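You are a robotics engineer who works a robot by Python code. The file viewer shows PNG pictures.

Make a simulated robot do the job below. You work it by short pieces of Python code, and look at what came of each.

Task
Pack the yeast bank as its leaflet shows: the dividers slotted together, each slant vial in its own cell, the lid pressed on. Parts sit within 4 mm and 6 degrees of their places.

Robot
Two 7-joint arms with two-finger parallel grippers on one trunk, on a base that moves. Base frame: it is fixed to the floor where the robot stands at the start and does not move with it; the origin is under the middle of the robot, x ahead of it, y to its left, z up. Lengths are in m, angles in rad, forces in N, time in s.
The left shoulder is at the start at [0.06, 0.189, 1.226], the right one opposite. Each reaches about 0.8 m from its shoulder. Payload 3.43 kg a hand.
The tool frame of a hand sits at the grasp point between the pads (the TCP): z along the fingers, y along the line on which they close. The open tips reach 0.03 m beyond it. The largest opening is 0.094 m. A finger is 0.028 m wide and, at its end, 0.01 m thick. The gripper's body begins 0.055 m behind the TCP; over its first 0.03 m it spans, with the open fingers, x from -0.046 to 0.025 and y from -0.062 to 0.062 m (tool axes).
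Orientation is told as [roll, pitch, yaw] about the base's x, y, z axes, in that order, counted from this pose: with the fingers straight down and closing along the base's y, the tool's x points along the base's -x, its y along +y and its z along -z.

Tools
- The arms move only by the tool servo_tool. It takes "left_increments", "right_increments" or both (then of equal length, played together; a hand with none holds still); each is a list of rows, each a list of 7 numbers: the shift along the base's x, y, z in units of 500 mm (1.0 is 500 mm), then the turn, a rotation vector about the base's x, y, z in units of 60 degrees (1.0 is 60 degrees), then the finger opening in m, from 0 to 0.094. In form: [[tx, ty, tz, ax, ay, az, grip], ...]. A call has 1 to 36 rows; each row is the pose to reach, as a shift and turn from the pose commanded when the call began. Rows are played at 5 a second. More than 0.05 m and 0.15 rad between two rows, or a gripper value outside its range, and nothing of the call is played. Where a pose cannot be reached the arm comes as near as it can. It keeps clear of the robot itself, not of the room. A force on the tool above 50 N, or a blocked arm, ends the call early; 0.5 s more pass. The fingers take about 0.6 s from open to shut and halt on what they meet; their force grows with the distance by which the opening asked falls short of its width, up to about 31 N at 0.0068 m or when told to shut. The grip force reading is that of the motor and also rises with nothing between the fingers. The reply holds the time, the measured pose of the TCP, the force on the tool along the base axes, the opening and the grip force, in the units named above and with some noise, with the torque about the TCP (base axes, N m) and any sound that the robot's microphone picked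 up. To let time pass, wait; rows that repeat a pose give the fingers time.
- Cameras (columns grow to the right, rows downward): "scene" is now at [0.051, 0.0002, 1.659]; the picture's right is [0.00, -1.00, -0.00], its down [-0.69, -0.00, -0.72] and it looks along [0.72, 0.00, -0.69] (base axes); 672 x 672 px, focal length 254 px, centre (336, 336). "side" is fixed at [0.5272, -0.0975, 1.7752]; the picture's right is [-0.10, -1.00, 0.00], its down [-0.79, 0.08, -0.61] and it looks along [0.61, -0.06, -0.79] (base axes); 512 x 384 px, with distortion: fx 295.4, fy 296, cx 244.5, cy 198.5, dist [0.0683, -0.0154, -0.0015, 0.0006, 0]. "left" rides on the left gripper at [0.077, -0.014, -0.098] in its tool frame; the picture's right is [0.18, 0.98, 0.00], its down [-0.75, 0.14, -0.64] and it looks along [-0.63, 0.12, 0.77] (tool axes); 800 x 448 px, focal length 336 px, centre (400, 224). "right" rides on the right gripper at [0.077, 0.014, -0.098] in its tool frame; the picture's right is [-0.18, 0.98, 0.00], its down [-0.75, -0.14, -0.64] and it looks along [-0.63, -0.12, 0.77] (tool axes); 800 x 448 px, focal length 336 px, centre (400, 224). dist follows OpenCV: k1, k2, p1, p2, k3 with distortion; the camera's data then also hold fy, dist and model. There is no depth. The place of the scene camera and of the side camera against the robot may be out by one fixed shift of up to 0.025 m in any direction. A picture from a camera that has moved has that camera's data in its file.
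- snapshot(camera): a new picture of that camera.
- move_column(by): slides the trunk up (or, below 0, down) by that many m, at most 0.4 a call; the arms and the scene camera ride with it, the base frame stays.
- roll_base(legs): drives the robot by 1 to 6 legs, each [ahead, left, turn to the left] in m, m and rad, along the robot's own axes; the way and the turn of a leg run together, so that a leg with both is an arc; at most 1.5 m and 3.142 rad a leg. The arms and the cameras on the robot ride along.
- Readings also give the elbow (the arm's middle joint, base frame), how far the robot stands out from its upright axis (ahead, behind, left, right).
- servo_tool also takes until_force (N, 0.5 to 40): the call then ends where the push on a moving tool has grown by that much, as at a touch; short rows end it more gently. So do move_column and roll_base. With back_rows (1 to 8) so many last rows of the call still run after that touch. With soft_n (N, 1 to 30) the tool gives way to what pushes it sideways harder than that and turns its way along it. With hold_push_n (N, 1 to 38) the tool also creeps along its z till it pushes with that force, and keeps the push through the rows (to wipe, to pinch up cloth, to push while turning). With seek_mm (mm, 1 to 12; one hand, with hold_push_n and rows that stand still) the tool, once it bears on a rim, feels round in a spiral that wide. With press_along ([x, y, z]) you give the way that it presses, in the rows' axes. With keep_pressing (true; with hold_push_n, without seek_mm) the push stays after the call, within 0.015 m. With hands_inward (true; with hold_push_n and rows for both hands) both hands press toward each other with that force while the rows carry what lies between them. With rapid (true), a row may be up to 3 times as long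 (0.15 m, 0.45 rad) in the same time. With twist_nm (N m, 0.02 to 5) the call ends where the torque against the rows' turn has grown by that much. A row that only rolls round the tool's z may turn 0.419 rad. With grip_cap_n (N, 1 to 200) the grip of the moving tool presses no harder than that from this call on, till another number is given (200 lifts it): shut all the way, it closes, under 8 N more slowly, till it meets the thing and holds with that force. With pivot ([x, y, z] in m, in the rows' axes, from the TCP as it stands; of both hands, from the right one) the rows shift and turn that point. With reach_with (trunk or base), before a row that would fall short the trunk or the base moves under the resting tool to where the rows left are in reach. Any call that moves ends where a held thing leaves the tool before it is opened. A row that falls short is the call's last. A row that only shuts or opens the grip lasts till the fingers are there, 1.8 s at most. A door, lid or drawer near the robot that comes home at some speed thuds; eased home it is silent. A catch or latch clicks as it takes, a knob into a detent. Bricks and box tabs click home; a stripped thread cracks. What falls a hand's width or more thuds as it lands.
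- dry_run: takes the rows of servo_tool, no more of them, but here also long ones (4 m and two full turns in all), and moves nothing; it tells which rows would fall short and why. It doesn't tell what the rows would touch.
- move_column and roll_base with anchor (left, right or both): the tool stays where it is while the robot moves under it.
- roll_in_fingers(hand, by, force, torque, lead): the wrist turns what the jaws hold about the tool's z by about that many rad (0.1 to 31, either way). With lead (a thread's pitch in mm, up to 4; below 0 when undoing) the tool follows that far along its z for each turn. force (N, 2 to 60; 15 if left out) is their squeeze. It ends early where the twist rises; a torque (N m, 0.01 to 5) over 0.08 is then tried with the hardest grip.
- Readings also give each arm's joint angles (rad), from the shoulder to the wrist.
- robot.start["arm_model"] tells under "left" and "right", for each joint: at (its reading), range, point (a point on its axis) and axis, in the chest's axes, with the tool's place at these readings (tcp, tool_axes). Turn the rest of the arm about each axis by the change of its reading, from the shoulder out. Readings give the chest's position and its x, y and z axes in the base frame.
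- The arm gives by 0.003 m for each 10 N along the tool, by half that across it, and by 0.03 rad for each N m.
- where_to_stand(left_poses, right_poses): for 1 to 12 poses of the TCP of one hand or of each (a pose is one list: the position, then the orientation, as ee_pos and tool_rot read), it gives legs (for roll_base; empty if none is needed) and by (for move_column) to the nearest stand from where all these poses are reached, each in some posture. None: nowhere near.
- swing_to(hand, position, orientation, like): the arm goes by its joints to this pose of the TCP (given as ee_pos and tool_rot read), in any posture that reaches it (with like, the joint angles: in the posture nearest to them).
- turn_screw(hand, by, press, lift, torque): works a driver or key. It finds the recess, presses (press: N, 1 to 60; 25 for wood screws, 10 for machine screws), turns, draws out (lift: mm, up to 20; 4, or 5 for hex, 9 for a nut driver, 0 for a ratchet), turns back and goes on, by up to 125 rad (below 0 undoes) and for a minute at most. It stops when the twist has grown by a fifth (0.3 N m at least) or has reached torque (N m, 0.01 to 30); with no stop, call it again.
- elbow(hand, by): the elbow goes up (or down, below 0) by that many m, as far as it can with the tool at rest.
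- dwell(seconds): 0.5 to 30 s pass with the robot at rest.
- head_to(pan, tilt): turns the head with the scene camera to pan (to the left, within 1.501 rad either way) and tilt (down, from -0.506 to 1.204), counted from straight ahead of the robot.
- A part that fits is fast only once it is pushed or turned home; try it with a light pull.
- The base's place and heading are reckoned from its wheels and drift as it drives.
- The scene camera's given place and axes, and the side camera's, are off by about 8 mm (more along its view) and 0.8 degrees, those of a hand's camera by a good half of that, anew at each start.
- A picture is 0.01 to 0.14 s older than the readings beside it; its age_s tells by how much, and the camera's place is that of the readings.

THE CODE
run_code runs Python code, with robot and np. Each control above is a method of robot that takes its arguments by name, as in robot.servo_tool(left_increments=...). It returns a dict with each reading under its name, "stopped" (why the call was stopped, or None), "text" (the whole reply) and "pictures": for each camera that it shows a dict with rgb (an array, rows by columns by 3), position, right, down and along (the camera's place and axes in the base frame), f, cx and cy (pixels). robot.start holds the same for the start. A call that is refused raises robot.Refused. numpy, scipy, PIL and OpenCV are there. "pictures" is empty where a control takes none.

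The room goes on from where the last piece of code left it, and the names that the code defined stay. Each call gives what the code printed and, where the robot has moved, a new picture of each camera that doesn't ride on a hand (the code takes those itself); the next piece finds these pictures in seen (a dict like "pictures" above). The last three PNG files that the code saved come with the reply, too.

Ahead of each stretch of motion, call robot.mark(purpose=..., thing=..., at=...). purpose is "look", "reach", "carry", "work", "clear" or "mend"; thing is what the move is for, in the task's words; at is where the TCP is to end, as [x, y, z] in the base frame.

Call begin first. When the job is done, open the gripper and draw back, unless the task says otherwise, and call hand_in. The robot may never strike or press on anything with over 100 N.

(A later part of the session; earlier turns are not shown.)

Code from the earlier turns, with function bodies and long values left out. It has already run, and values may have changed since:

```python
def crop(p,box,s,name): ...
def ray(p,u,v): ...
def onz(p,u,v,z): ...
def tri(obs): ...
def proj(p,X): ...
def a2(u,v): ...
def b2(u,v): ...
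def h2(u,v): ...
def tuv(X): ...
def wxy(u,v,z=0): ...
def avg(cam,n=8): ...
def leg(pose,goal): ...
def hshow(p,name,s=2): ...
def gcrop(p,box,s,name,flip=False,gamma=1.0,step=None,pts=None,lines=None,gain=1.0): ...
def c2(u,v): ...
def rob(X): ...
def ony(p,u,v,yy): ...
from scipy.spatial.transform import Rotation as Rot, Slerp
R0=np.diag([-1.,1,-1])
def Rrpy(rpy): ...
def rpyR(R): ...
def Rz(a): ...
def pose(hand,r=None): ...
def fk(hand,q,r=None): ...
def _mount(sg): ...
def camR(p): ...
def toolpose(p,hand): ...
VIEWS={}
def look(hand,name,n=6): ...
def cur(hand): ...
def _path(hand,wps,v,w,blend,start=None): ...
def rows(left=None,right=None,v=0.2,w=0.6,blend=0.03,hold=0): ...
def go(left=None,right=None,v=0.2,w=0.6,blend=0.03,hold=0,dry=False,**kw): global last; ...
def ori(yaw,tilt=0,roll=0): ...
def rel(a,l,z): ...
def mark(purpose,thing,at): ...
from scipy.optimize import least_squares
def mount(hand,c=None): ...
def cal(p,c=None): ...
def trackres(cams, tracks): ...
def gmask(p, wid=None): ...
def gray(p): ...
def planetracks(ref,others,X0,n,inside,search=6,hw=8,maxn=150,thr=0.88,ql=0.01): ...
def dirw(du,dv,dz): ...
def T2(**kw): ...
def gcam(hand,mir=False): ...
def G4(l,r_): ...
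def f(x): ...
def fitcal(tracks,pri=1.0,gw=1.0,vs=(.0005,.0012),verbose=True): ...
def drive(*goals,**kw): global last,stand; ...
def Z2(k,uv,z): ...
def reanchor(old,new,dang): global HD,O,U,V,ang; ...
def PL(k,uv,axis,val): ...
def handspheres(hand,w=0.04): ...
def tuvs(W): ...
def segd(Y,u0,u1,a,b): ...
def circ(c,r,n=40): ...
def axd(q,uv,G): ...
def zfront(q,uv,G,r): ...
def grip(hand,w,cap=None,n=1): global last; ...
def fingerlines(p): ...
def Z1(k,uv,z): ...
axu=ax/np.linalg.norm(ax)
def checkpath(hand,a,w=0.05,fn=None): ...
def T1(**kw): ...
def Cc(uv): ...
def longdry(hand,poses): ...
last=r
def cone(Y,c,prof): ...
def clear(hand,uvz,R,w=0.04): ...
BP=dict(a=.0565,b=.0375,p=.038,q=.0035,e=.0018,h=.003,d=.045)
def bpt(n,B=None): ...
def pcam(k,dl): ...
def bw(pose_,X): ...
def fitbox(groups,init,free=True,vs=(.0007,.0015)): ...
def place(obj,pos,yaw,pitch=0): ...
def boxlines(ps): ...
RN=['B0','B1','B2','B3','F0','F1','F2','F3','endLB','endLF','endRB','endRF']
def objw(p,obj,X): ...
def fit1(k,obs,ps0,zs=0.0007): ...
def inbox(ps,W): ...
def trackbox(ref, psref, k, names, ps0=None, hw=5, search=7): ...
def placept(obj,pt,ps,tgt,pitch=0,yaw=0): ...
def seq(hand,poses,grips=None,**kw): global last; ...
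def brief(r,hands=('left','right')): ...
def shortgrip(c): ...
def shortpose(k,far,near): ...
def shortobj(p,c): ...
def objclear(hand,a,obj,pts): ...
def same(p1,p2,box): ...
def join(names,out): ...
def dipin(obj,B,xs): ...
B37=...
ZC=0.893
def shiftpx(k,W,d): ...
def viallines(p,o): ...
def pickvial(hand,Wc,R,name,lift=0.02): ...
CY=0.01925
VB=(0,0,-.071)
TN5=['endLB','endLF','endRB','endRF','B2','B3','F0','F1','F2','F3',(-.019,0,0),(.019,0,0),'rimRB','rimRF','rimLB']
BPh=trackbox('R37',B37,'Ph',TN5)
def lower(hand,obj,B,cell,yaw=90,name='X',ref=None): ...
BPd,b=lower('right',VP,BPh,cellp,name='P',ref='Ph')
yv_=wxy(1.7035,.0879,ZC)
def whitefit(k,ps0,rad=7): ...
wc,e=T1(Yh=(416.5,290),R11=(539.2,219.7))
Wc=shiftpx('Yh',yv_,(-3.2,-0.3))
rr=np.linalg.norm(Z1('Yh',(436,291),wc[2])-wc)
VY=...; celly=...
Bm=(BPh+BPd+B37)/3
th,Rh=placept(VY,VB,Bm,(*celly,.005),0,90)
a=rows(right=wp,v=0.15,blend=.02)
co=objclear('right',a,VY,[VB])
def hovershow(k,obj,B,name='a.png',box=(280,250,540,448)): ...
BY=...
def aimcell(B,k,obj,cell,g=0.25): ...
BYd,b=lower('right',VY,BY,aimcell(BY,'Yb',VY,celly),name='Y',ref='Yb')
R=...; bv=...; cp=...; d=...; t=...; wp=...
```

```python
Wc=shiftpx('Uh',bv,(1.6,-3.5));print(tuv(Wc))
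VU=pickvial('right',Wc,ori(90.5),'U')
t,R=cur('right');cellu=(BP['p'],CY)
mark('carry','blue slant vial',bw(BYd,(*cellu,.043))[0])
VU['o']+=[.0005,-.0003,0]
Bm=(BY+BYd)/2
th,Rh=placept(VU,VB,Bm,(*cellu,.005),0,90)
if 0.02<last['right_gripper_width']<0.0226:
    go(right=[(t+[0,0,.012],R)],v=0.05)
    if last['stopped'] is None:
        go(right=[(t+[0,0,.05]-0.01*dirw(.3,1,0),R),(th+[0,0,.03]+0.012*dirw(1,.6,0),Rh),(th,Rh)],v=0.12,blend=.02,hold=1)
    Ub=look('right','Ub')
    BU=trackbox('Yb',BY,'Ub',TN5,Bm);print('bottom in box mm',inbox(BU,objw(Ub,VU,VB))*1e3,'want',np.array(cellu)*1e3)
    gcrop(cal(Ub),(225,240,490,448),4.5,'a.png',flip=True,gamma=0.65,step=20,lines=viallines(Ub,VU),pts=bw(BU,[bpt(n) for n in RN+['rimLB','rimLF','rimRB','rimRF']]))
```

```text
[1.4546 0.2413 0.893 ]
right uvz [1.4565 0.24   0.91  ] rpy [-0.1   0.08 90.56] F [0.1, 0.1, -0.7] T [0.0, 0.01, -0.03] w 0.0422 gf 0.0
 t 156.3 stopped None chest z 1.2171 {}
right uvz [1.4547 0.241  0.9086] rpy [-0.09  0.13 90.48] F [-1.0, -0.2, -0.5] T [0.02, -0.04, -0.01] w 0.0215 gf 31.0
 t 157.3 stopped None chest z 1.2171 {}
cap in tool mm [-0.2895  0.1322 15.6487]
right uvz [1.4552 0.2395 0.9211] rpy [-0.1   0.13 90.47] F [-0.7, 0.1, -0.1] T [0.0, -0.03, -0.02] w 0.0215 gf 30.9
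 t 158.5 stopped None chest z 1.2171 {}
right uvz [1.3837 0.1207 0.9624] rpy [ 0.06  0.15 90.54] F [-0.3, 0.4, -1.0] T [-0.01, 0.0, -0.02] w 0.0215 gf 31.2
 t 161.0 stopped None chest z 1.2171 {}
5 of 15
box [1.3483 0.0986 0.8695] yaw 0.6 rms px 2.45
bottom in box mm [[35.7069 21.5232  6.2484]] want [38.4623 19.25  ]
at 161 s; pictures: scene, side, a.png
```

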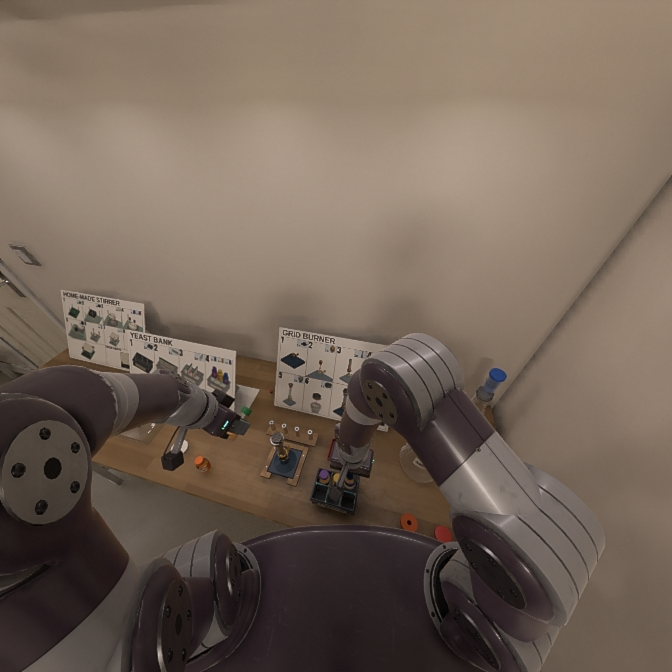

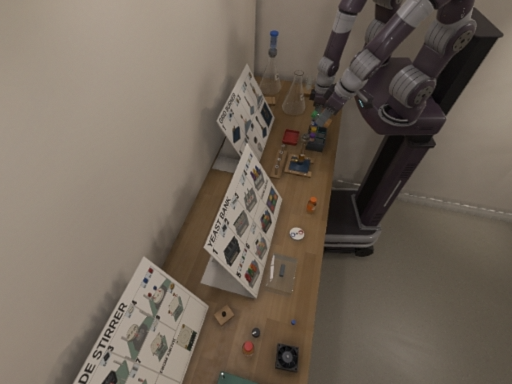

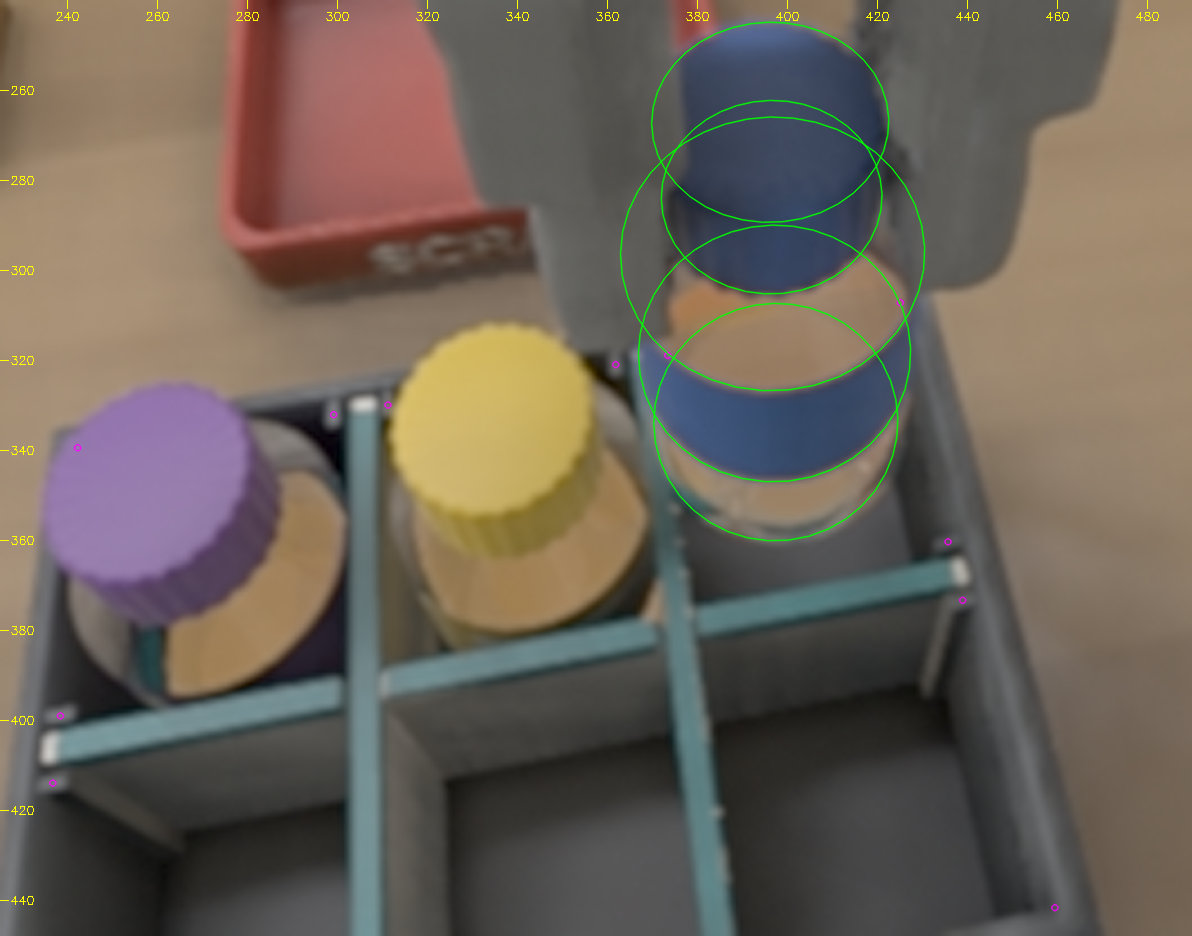

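```python
BU=fit1('Ub',dict(endLB=(238.3,398.7),endLF=(236.5,413.8),endRB=(435.3,360.5),endRF=(438.5,373.3),B3=(299,332),B2=(311,330),B1=(362,321)),BU)
VU['o']+=[-.0003,0,0]
go(right=[placept(VU,VB,BU,(*aimcell(BU,'Ub',VU,cellu,0.3),.0025),0,90)],v=0.02)
look('right','Uc');BUc=trackbox('Ub',BU,'Uc',TN5[:6]+TN5[10:12]);b=inbox(BUc,objw(VIEWS['Uc'],VU,VB))[0];print('bottom in box mm',b*1e3)
def lower(hand,obj,B,cell,yaw=90,name='X',ref=None,names=None,z0=0.004):
    zs=[z for z in (.004,.001,-.002,-.006,-.011,-.016,-.021,-.026,-.031,-.036,-.040,-.043,-.045,-.047,-.049) if z<=z0]
    seq(hand,[placept(obj,VB,B,(*cell,z),0,yaw) for z in zs],until_force=4.5)
    p=look(hand,name+'d');Bn=trackbox(ref,B,name+'d',names or TN5);b=inbox(Bn,objw(p,obj,VB))[0];print('bottom in box mm',b*1e3);return Bn,b
if np.abs(b[:2]-cellu).max()<0.0018:
    BUd,b=lower('right',VU,BUc,aimcell(BUc,'Uc',VU,cellu,0.4),name='U',ref='Uc',names=TN5[:6]+TN5[10:12],z0=.001)
    gcrop(VIEWS['Ud'],(170,190,530,448),2.5,'a.png',flip=True,gamma=0.65)
```

```text
box [1.3482 0.0987 0.8693] yaw 0.52 rms px 0.12
right uvz [1.3848 0.1172 0.9589] rpy [ 0.17  0.15 90.55] F [0.7, 0.2, -0.9] T [0.01, -0.02, 0.02] w 0.0215 gf 31.3
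 t 161.9 stopped None chest z 1.2171 {}
8 of 8
box [1.3479 0.0978 0.8699] yaw 0.45 rms px 0.26
bottom in box mm [36.9587 19.1316  2.3003]
right uvz [1.3869 0.1174 0.9129] rpy [-0.55  0.09 90.54] F [-0.3, -0.2, -0.7] T [-0.02, 0.0, 0.03] w 0.0215 gf 30.6
 t 165.1 stopped stopped in row 13 (right hand): the force on the tool changed by as much as was asked; the commanded pose now lies on the row's line, as far along as the tool got chest z 1.2171 {}
6 of 8
box [1.3485 0.0983 0.8702] yaw 0.57 rms px 0.26
bottom in box mm [ 39.5811  18.867  -43.9321]
at 165 s; pictures: scene, side, a.png
```

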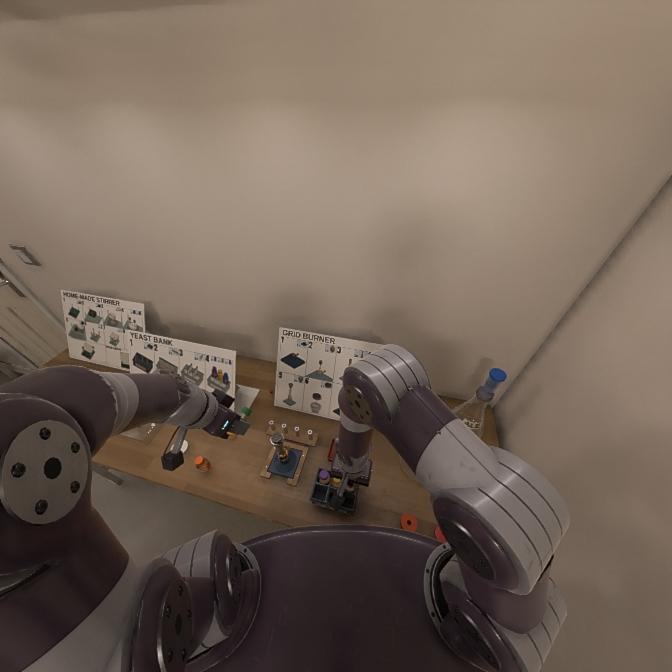

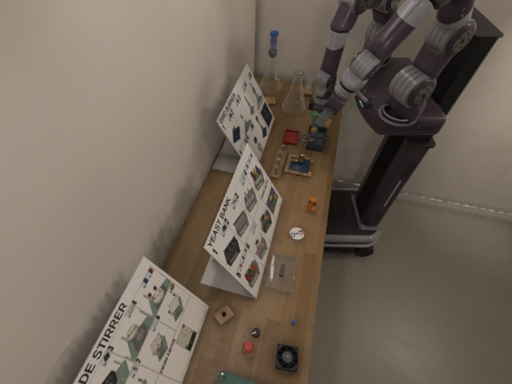

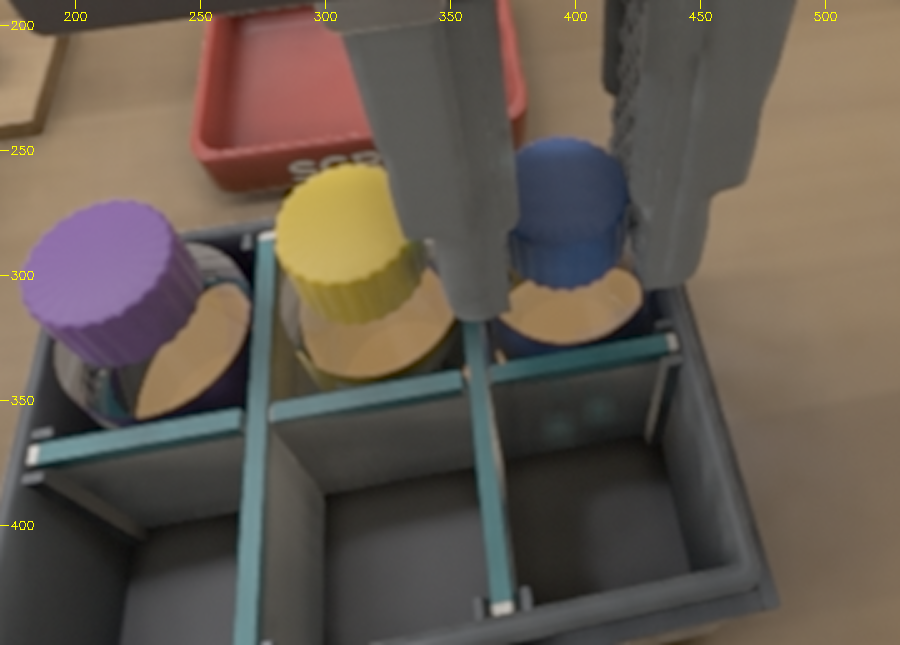

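```python
t,R=cur('right')
mark('clear','blue slant vial',t+[0,0,.04])
grip('right',0.0265)
go(right=[(t+[0,0,.04],R)],v=0.1)
Lg=look('left','Lg');Ur=look('right','Ur')
axw=dirw(axu[0],axu[1],0)  # direction in the frame of that time; turn back by the later re-anchoring
axw=Rz(np.radians(1.15))@axw
a_t=VIEWS['L11']['R'].T@axw;print('axis in tool',a_t);a_t[1]=0;a_t/=np.linalg.norm(a_t)
GV=dict(o=np.array([-.0425,0,.0225]),R=np.c_[np.cross([0,1,0],a_t),[0,1,0],a_t])
gcrop(cal(Lg),(330,165,450,345),6,'a.png',flip=True,gamma=0.7,lines=viallines(Lg,GV))
def handover(c,yaw,tl,ry=90):
    RL=ori(yaw,tl);capW=wxy(*c);tL=capW-RL@GV['o'];ax_=RL@GV['R'][:,2]
    k=np.cross([0,0,1],ax_);Q=Rot.from_rotvec(k/np.linalg.norm(k)*np.arccos(ax_[2])).as_matrix();RR=Q@ori(ry)
    return tL,RL,capW+ax_*0.0165,RR,ax_
for c,yaw,tl in (((1.36,.14,1.02),22,49),((1.37,.12,1.01),20,50),((1.37,.15,1.01),25,52)):
    tL,RL,tR,RR,ax_=handover(c,yaw,tl)
    print(c,yaw,tl,clear('left',tuv(tL),RL),clear('right',tuv(tR),RR))
    go(left=[(tL+[0,0,.06]-0.05*dirw(1,0,0),RL),(tL,RL)],right=[(tR+ax_*0.07,RR,0.04),(tR,RR)],v=0.12,dry=True)
```

```text
right uvz [1.3864 0.1177 0.9127] rpy [-0.6   0.11 90.55] F [0.3, -0.2, 0.2] T [0.0, 0.02, -0.01] w 0.0267 gf 0.0
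 t 165.8 stopped None chest z 1.2171 {'left_mean force': [0.32, 0.07, -0.39], 'right_mean force': [-0.2, 0.02, 0.08]}
right uvz [1.3868 0.1184 0.9541] rpy [-0.39  0.08 90.51] F [-0.2, -0.7, 0.2] T [0.02, -0.01, -0.02] w 0.0267 gf 0.1
 t 167.1 stopped None chest z 1.2171 {}
axis in tool [-0.9976  0.0139  0.0671]
(1.36, 0.14, 1.02) 22 49 {'wall': 0.363, 'wall2': 0.48, 'l2': 0.276, 'l3': 0.219, 'saison': 0.229, 'ale': 0.423, 'burner': 0.053, 'tube': 0.375} {'wall': 0.286, 'wall2': 0.293, 'l2': 0.375, 'l3': 0.22, 'saison': 0.099, 'ale': 0.242, 'burner': 0.138, 'tube': 0.279}
14 rows every row is in reach
(1.37, 0.12, 1.01) 20 50 {'wall': 0.382, 'wall2': 0.471, 'l2': 0.285, 'l3': 0.229, 'saison': 0.222, 'ale': 0.421, 'burner': 0.055, 'tube': 0.369} {'wall': 0.313, 'wall2': 0.284, 'l2': 0.389, 'l3': 0.234, 'saison': 0.1, 'ale': 0.253, 'burner': 0.147, 'tube': 0.267}
15 rows every row is in reach
(1.37, 0.15, 1.01) 25 52 {'wall': 0.354, 'wall2': 0.467, 'l2': 0.28, 'l3': 0.205, 'saison': 0.214, 'ale': 0.407, 'burner': 0.048, 'tube': 0.359} {'wall': 0.273, 'wall2': 0.294, 'l2': 0.379, 'l3': 0.207, 'saison': 0.087, 'ale': 0.233, 'burner': 0.146, 'tube': 0.272}
14 rows every row is in reach
at 167 s; pictures: scene, side, a.png
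```

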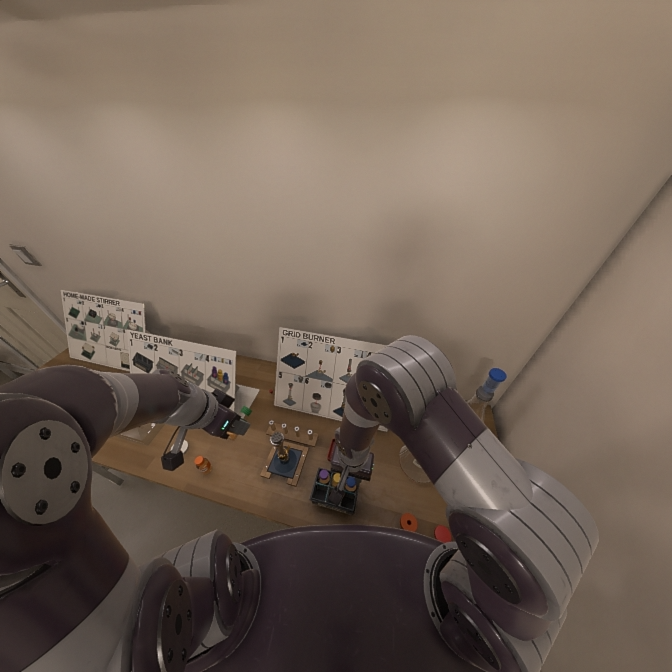

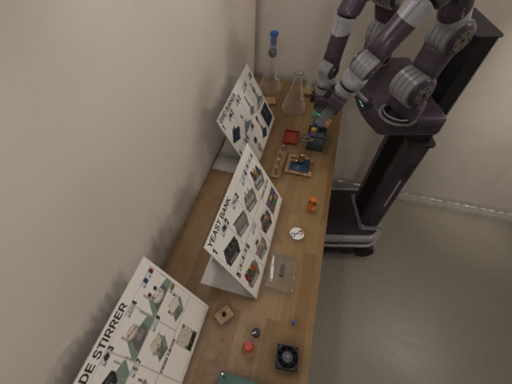

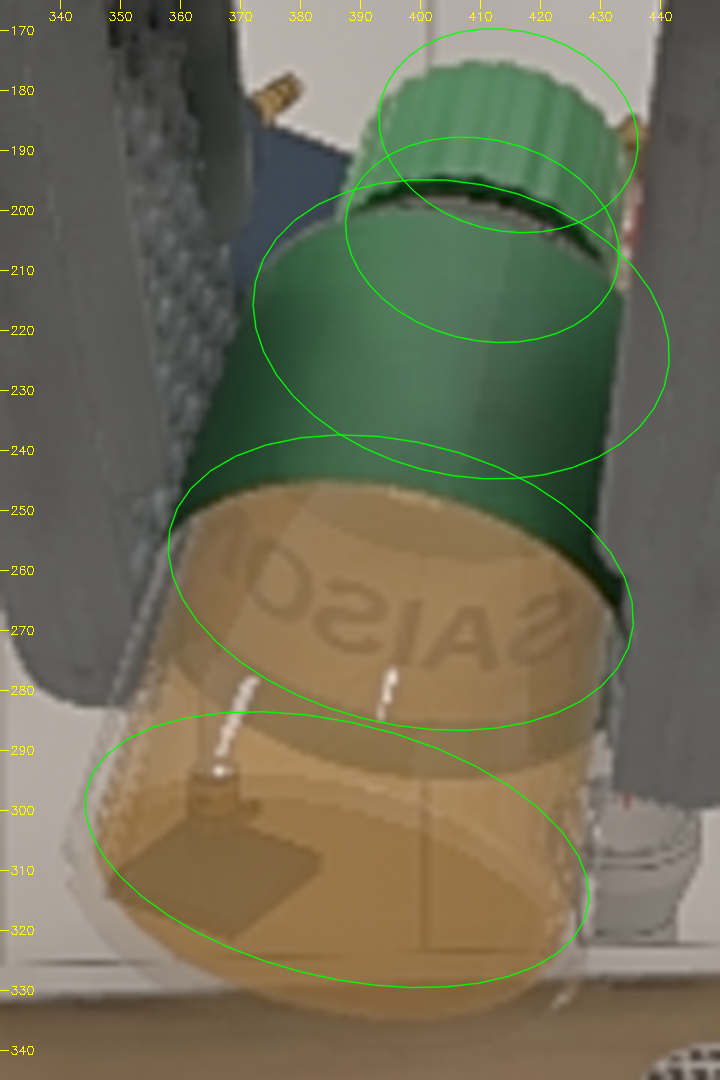

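```python
def fitrings(p,obj,rings,zs=0.003,ps=0.01):
    q=cal(p)
    def mk(x): return dict(o=obj['o']+x[:3],R=Rot.from_rotvec([x[4],x[3],0]).as_matrix()@obj['R'])
    def f(x):
        o=mk(x);res=[]
        for (z,r_),pts in rings.items():
            c=[800,448]-proj(q,objw(p,o,circ((0,0,z),r_,361)))
            for a in pts:
                i=np.argmin(np.linalg.norm(c[:-1]-a,axis=1));tn=c[i+1]-c[i];tn/=np.linalg.norm(tn);d=np.array(a)-c[i];res.append((d[0]*tn[1]-d[1]*tn[0])/0.6)
        return np.r_[res,x/np.array([.005,.0006,zs,ps,.005])]
    s=least_squares(f,np.zeros(5),x_scale=1e-3,diff_step=None);print('d mm/mrad',s.x*1e3,'rms',np.sqrt((s.fun[:-5]**2).mean())*.6);return mk(s.x)
GV=fitrings(Lg,GV,{(-.05,.0164):[(358.5,253.5),(370,247),(385,245),(400,247),(415,253),(428,262),(375,287),(400,294.5),(420,293)],(0,.0113):[(395,181),(411,175),(428,181)],(-.014,.0113):[(403,194.5),(420,198.5)],(-.0705,.016):[(341,308),(395,339),(427,325)]},zs=.005)
print(GV['o'])
tL,RL,tR,RR,ax_=handover((1.365,.135,1.012),22,50)
A=dict(left=[(tL+[0,0,.07]-0.07*dirw(1,0.2,0),ori(35,44)),(tL,RL)],right=[(tR+ax_*0.075,Slerp([0,1],Rot.from_matrix([cur('right')[1],RR]))(0.75).as_matrix(),0.04),(tR+ax_*0.04,RR,0.044)],v=0.12)
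a=rows(**A);print(checkpath('left',a),checkpath('right',a),objclear('left',a,GV,[VB]))
def mutual(a):
    out=[];cs={h:cur(h) for h in ('left','right')}
    for xl,xr in zip(a['left_increments'],a['right_increments']):
        W=[]
        for h,x in (('left',xl),('right',xr)):
            S_=handspheres(h,max(x[6],.03))
            if h=='left':S_=np.vstack([S_,np.r_[GV['o'],.012]])
            W.append(np.c_[cs[h][0]+np.array(x[:3])*.5+S_[:,:3]@(Rot.from_rotvec(np.array(x[3:6])*np.pi/3).as_matrix()@cs[h][1]).T,S_[:,3]])
        out.append((np.linalg.norm(W[0][:,None,:3]-W[1][None,:,:3],axis=2)-W[0][:,None,3]-W[1][None,:,3]).min())
    return np.array(out).round(3)
m=mutual(a);print(m);d=go(dry=True,**A)
if m.min()>0.015 and 'every row' in d['text'] and min(checkpath('left',a).values())>0.025 and min(checkpath('right',a).values())>0.025:
    mark('mend','green slant vial',tR)
    go(hold=1,**A)
    Gh=look('right','Gh');Lh=look('left','Lh')
    gcrop(cal(Gh),(300,240,480,420),5,'a.png',flip=True,gamma=0.7,lines=viallines(Lh,GV));hshow(Lh,'b.png',1.2)
```

```text
d mm/mrad [ 4.4167  0.0386 -0.201   9.3763 -0.0828] rms 0.46236622901469066
[-0.0381  0.      0.0223]
{'wall': 0.362, 'wall2': 0.47, 'l2': 0.231, 'l3': 0.215, 'saison': 0.221, 'ale': 0.416, 'burner': 0.055, 'tube': 0.366} {'wall': 0.281, 'wall2': 0.263, 'l2': 0.385, 'l3': 0.215, 'saison': 0.087, 'ale': 0.223, 'burner': 0.146, 'tube': 0.265} {'saison': 0.253, 'ale': 0.453, 'burner': 0.074, 'tube': 0.409}
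[0.179 0.174 0.159 0.143 0.128 0.112 0.097 0.074 0.053 0.038 0.027 0.03  0.033]
13 rows every row is in reach
left uvz [1.326  0.1175 0.9978] rpy [ -0.29 -49.97  22.2 ] F [0.1, -0.4, -0.4] T [-0.01, 0.0, 0.01] w 0.0312 gf 31.1
right uvz [1.4011 0.1504 1.0513] rpy [42.58 15.13 95.97] F [-0.6, 0.2, -0.2] T [0.02, -0.02, 0.01] w 0.0428 gf 0.0
 t 170.9 stopped None chest z 1.2128 {}
at 171 s; pictures: scene, side, a.png, b.png
```

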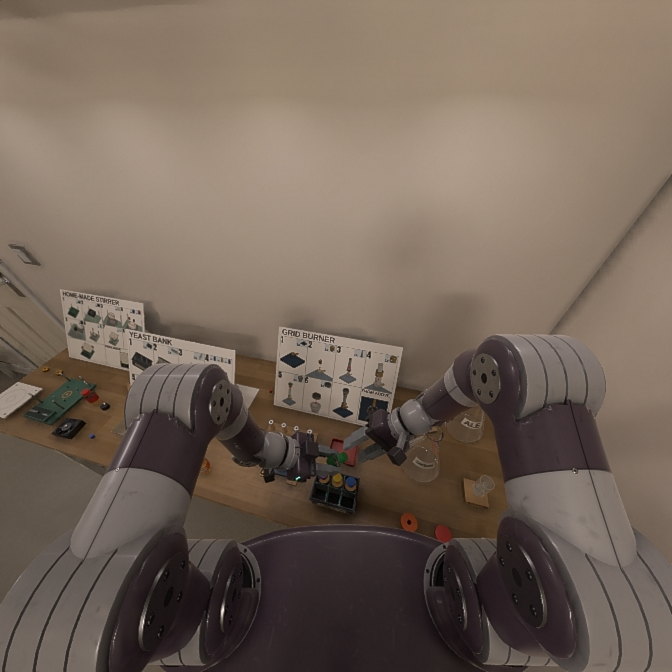

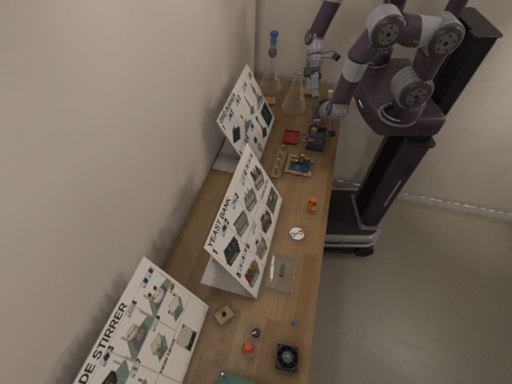

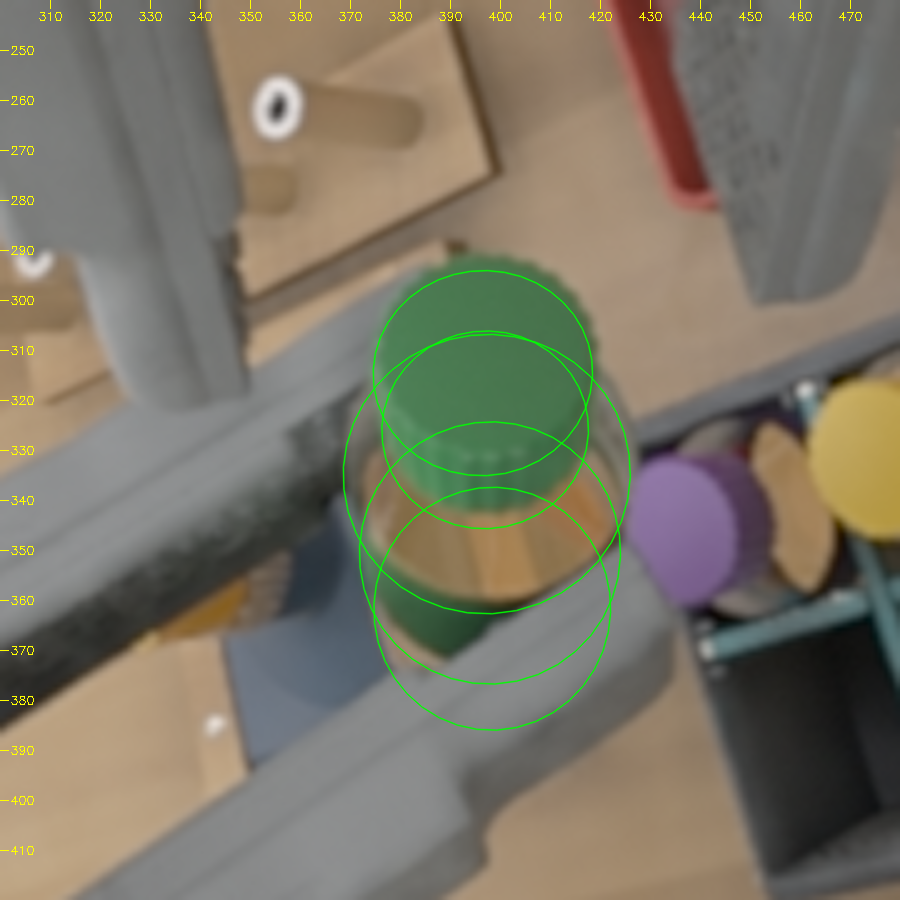

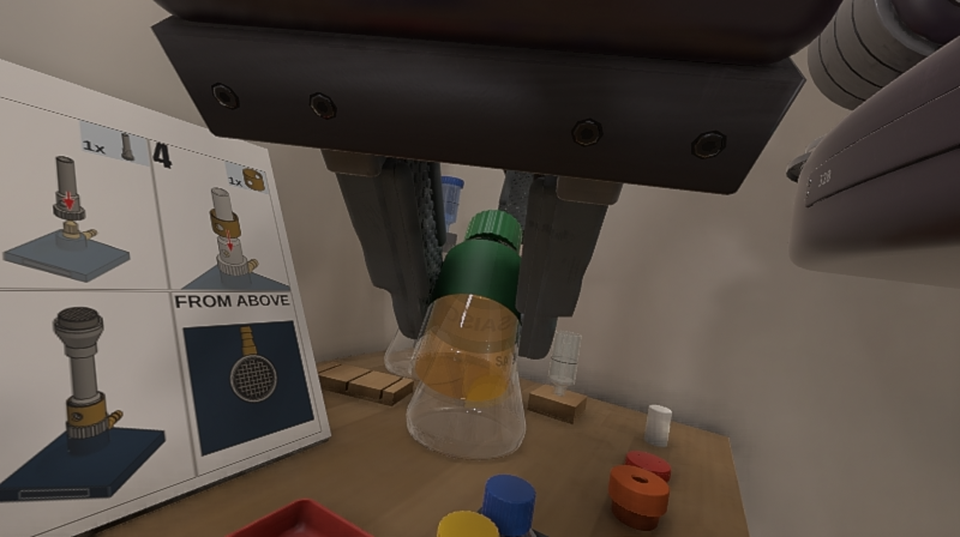

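```python
Wm=objw(Lh,GV,(0,0,0))[0];ax_=Lh['R']@GV['R'][:,2]
uvR=proj(cal(Gh),Wm)[0]-[0.4,-3.1]
X_,e=tri([(cal(Lh),*proj(cal(Lh),Wm)[0]),(cal(Gh),*uvR)]);print(Gh['R'].T@(X_-Wm)*1e3,e)
o_,d_=ray(cal(Gh),*uvR);Wc=o_+d_*(((X_+Wm)/2-o_)@d_);print('cap in right tool',Gh['R'].T@(Wc-Gh['t'])*1e3,'axis',Gh['R'].T@ax_)
k=np.cross(-Gh['R'][:,2],ax_);RR=Rot.from_rotvec(k).as_matrix()@Gh['R']
tR=Wc+ax_*0.0168
go(right=[(tR,RR)],v=0.05,hold=1)
Gc=look('right','Gc');Lc=look('left','Lc')
VG=dict(o=Gc['R'].T@(Wc+Lc['t']-Lh['t']-Gc['t']),R=R0.copy());print(VG['o']*1e3)
gcrop(cal(Gc),(330,225,470,385),5,'a.png',flip=True,gamma=0.7,lines=viallines(Gc,VG)[:3])
```

```text
[-0.7532 -0.6555 -1.3051] [0.0004, 0.0004]
cap in right tool [ 1.6919  0.0384 54.8609] axis [-0.0021  0.0061 -1.    ]
right uvz [1.3771 0.1387 1.0247] rpy [41.98 15.1  95.88] F [0.4, 0.0, -0.6] T [0.01, -0.02, 0.0] w 0.0428 gf 0.1
 t 172.4 stopped None chest z 1.2128 {}
[ 0.0448  0.97   17.1601]
at 172 s; pictures: scene, side, a.png
```

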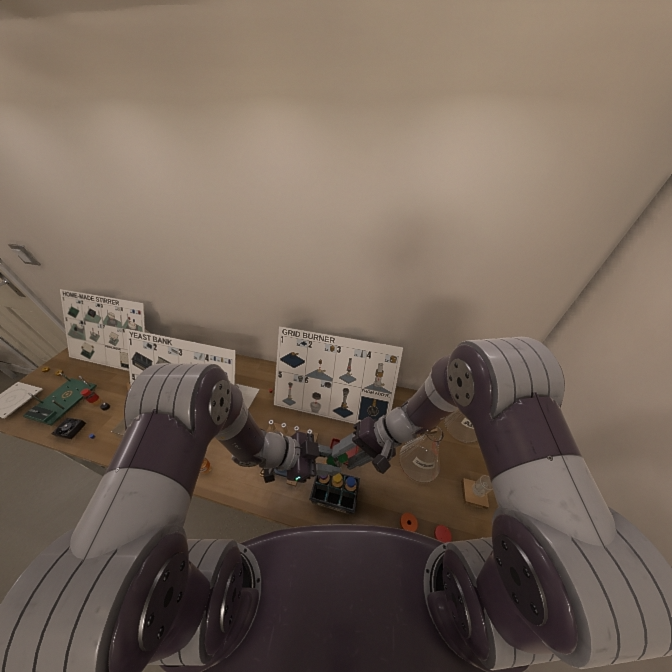

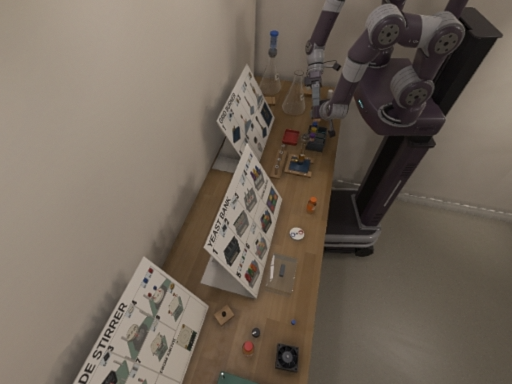

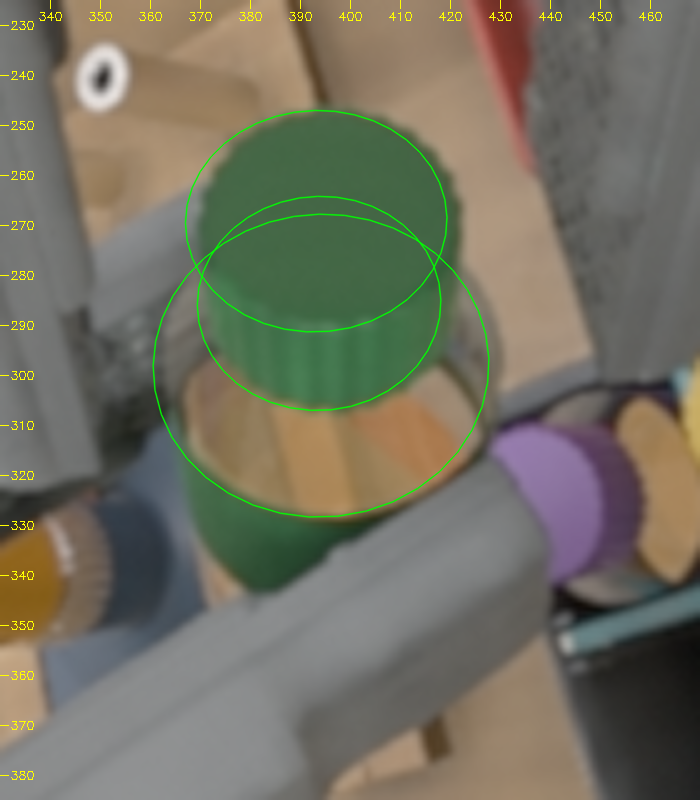

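```python
r=grip('right',0.0,n=2);print(r['left_contact_force'])
Gg=look('right','Gg')
VG['o'][1]=-0.0002
if 0.0205<r['right_gripper_width']<0.0224 and r['right_finger_force']>28 and np.linalg.norm(r['right_contact_force'])<4:
    mark('clear','green slant vial',wxy(1.24,.075,1.06))
    grip('left',0.052)
    Go=look('right','Go')
    gcrop(cal(Gg),(340,230,460,380),5,'a.png',flip=True,gamma=0.7);gcrop(cal(Go),(340,230,460,380),5,'b.png',flip=True,gamma=0.7,lines=viallines(Go,VG));join(['a.png','b.png'],'c.png')
```

```text
right uvz [1.3772 0.1387 1.0245] rpy [41.91 15.12 95.85] F [1.5, -0.3, 0.3] T [0.07, 0.12, 0.03] w 0.0215 gf 31.0
 t 173.2 stopped None chest z 1.2128 {'left_mean force': [-0.18, -0.06, -0.3], 'right_mean force': [0.37, 0.32, -0.1]}
[-0.6, 1.0, 0.3]
left uvz [1.3259 0.1172 0.9975] rpy [ -0.4  -50.03  22.29] F [-0.3, -0.4, -0.1] T [-0.02, -0.04, 0.01] w 0.0522 gf 0.0
 t 173.8 stopped None chest z 1.2128 {'left_mean force': [-0.22, 0.0, 0.02], 'right_mean force': [0.03, 0.14, -0.24]}
at 174 s; pictures: scene, side, c.png
```

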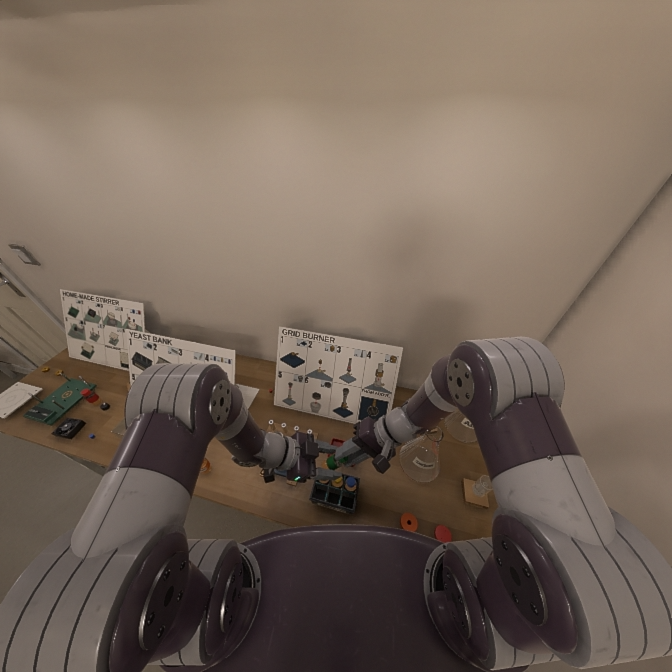

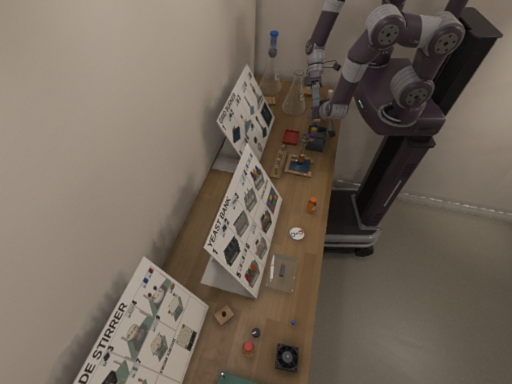

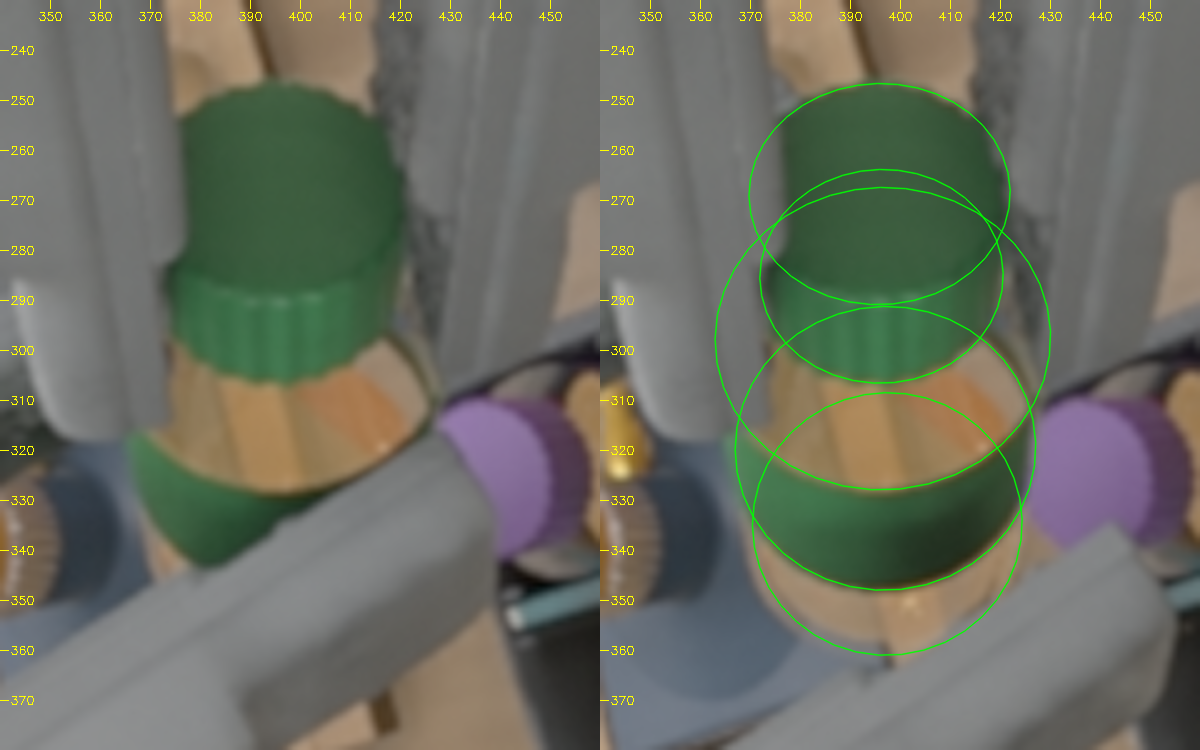

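```python
t,R=cur('left');ov=wxy(.9484,.0605,ZC)
go(left=[(t-R[:,2]*0.06,R)],v=0.1)
cellg=(0,-CY)
th,Rh=placept(VG,VB,BUd,(*cellg,.005),0,90)
A=dict(left=[(wxy(1.16,.10,1.09),ori(55,28)),(wxy(1.0,.07,1.03),ori(85,5)),(ov+[0,0,.052],ori(90),0.044)],right=[(th+[0,0,.05],Rh),(th,Rh)],v=0.14)
a=rows(**A);cl,cr=checkpath('left',a),checkpath('right',a);print(cl,cr);m=mutual(a);print(m);d=go(dry=True,**A)
if m.min()>0.015 and 'every row' in d['text'] and min(cl.values())>0.025 and min(cr.values())>0.025 and last['stopped'] is None:
    mark('carry','green slant vial',th-[0,0,.05])
    go(hold=1,**A)
    Gb=look('right','Gb');Oh=look('left','Oh')
    BG=trackbox('Yb',BY,'Gb',TN5[:4]+TN5[6:12]+['rimRF'],BUd);print('bottom in box mm',inbox(BG,objw(Gb,VG,VB))*1e3,'want',np.array(cellg)*1e3)
    gcrop(cal(Gb),(285,215,525,420),4.5,'a.png',flip=True,gamma=0.65,step=20,lines=viallines(Gb,VG),pts=bw(BG,[bpt(n) for n in RN+['rimLB','rimLF','rimRB','rimRF']]))
    gcrop(cal(Oh),(340,250,460,400),5,'b.png',flip=True,gamma=0.8,lines=[circ(ov,.0113)])
```

```text
left uvz [1.2826 0.1022 1.0356] rpy [ -0.2  -50.07  22.33] F [-0.7, 1.1, 0.1] T [0.01, -0.01, -0.01] w 0.0522 gf 0.1
 t 175.3 stopped None chest z 1.2128 {}
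{'wall': 0.379, 'wall2': 0.521, 'l2': 0.139, 'l3': 0.252, 'saison': 0.278, 'ale': 0.476, 'burner': 0.036, 'tube': 0.426} {'wall': 0.296, 'wall2': 0.293, 'l2': 0.363, 'l3': 0.224, 'saison': 0.098, 'ale': 0.248, 'burner': 0.114, 'tube': 0.274}
[0.027 0.043 0.061 0.079 0.099 0.118 0.138 0.156 0.174 0.19  0.206 0.224 0.24  0.255 0.269 0.284 0.293 0.296]
18 rows right hand would fall short: row 15, 16, 17, 18 (row 15: the arm would meet the robot's body; short by 0.014 m and 0.0 rad; the last pose is in reach with the trunk moved by -0.05 m; with reach_with the robot looks for a place from which the rows are in reach)
at 175 s; pictures: scene, side
```

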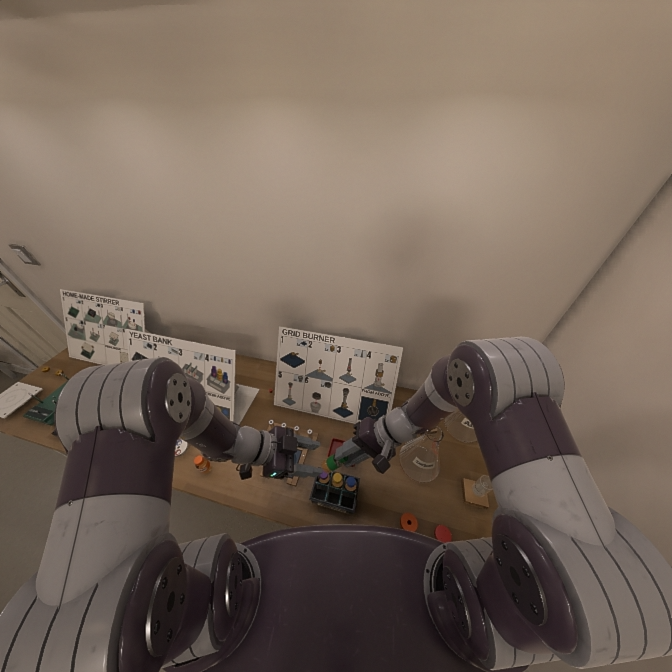

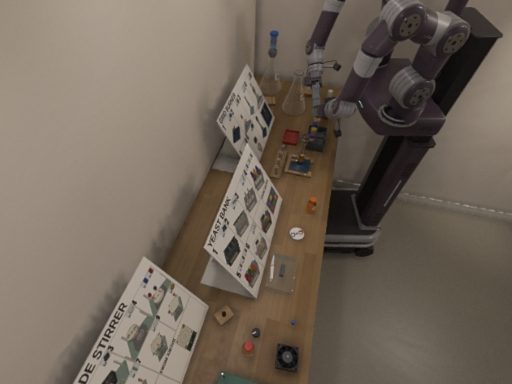

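```python
for gy in (62,55,48,40):
    th,Rh=placept(VG,VB,BUd,(*cellg,.005),0,gy)
    d=go(right=[(th+[0,0,.05],Rh),(th,Rh),(th-[0,0,.055]-0.003*dirw(0,1,0),Rh)],left=A['left'],v=0.14,dry=True)
    if 'every row' in d['text']:break
print(gy)
A['right']=[(th+[0,0,.05],Rh),(th,Rh)]
a=rows(**A);cl,cr=checkpath('left',a),checkpath('right',a);print(min(cl.values()),min(cr.values()));m=mutual(a);print(m.min());d=go(dry=True,**A)
if m.min()>0.015 and 'every row' in d['text'] and min(cl.values())>0.025 and min(cr.values())>0.025:
    mark('carry','green slant vial',th-[0,0,.05])
    go(hold=1,**A)
    Gb=look('right','Gb');Oh=look('left','Oh')
    TN6=TN5[:4]+TN5[6:12]+['rimRF']
    BG=trackbox('Yb',BY,'Gb',TN6,BUd);print('bottom in box mm',inbox(BG,objw(Gb,VG,VB))*1e3,'want',np.array(cellg)*1e3)
    gcrop(cal(Gb),(275,215,515,440),4.5,'a.png',flip=True,gamma=0.65,step=20,lines=viallines(Gb,VG),pts=bw(BG,[bpt(n) for n in RN+['rimLB','rimLF','rimRB','rimRF']]))
    gcrop(cal(Oh),(340,250,460,400),5,'b.png',flip=True,gamma=0.8,lines=[circ(ov,.0113)])
```

```text
18 rows every row is in reach
62
0.036 0.098
0.027
18 rows every row is in reach
left uvz [0.9489 0.0623 0.9461] rpy [-0.15  0.04 89.6 ] F [-0.5, -0.5, 0.7] T [-0.01, -0.01, -0.01] w 0.0432 gf 0.0
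right uvz [1.3492 0.0777 0.9644] rpy [-0.12  0.05 62.48] F [-0.3, 0.1, -0.1] T [0.0, 0.01, -0.02] w 0.0215 gf 31.0
 t 179.8 stopped None chest z 1.2188 {}
4 of 11
box [1.3495 0.099  0.8704] yaw 0.5 rms px 0.1
bottom in box mm [[ -0.1732 -21.6317   5.8244]] want [  0.   -19.25]
at 180 s; pictures: scene, side, a.png, b.png
```

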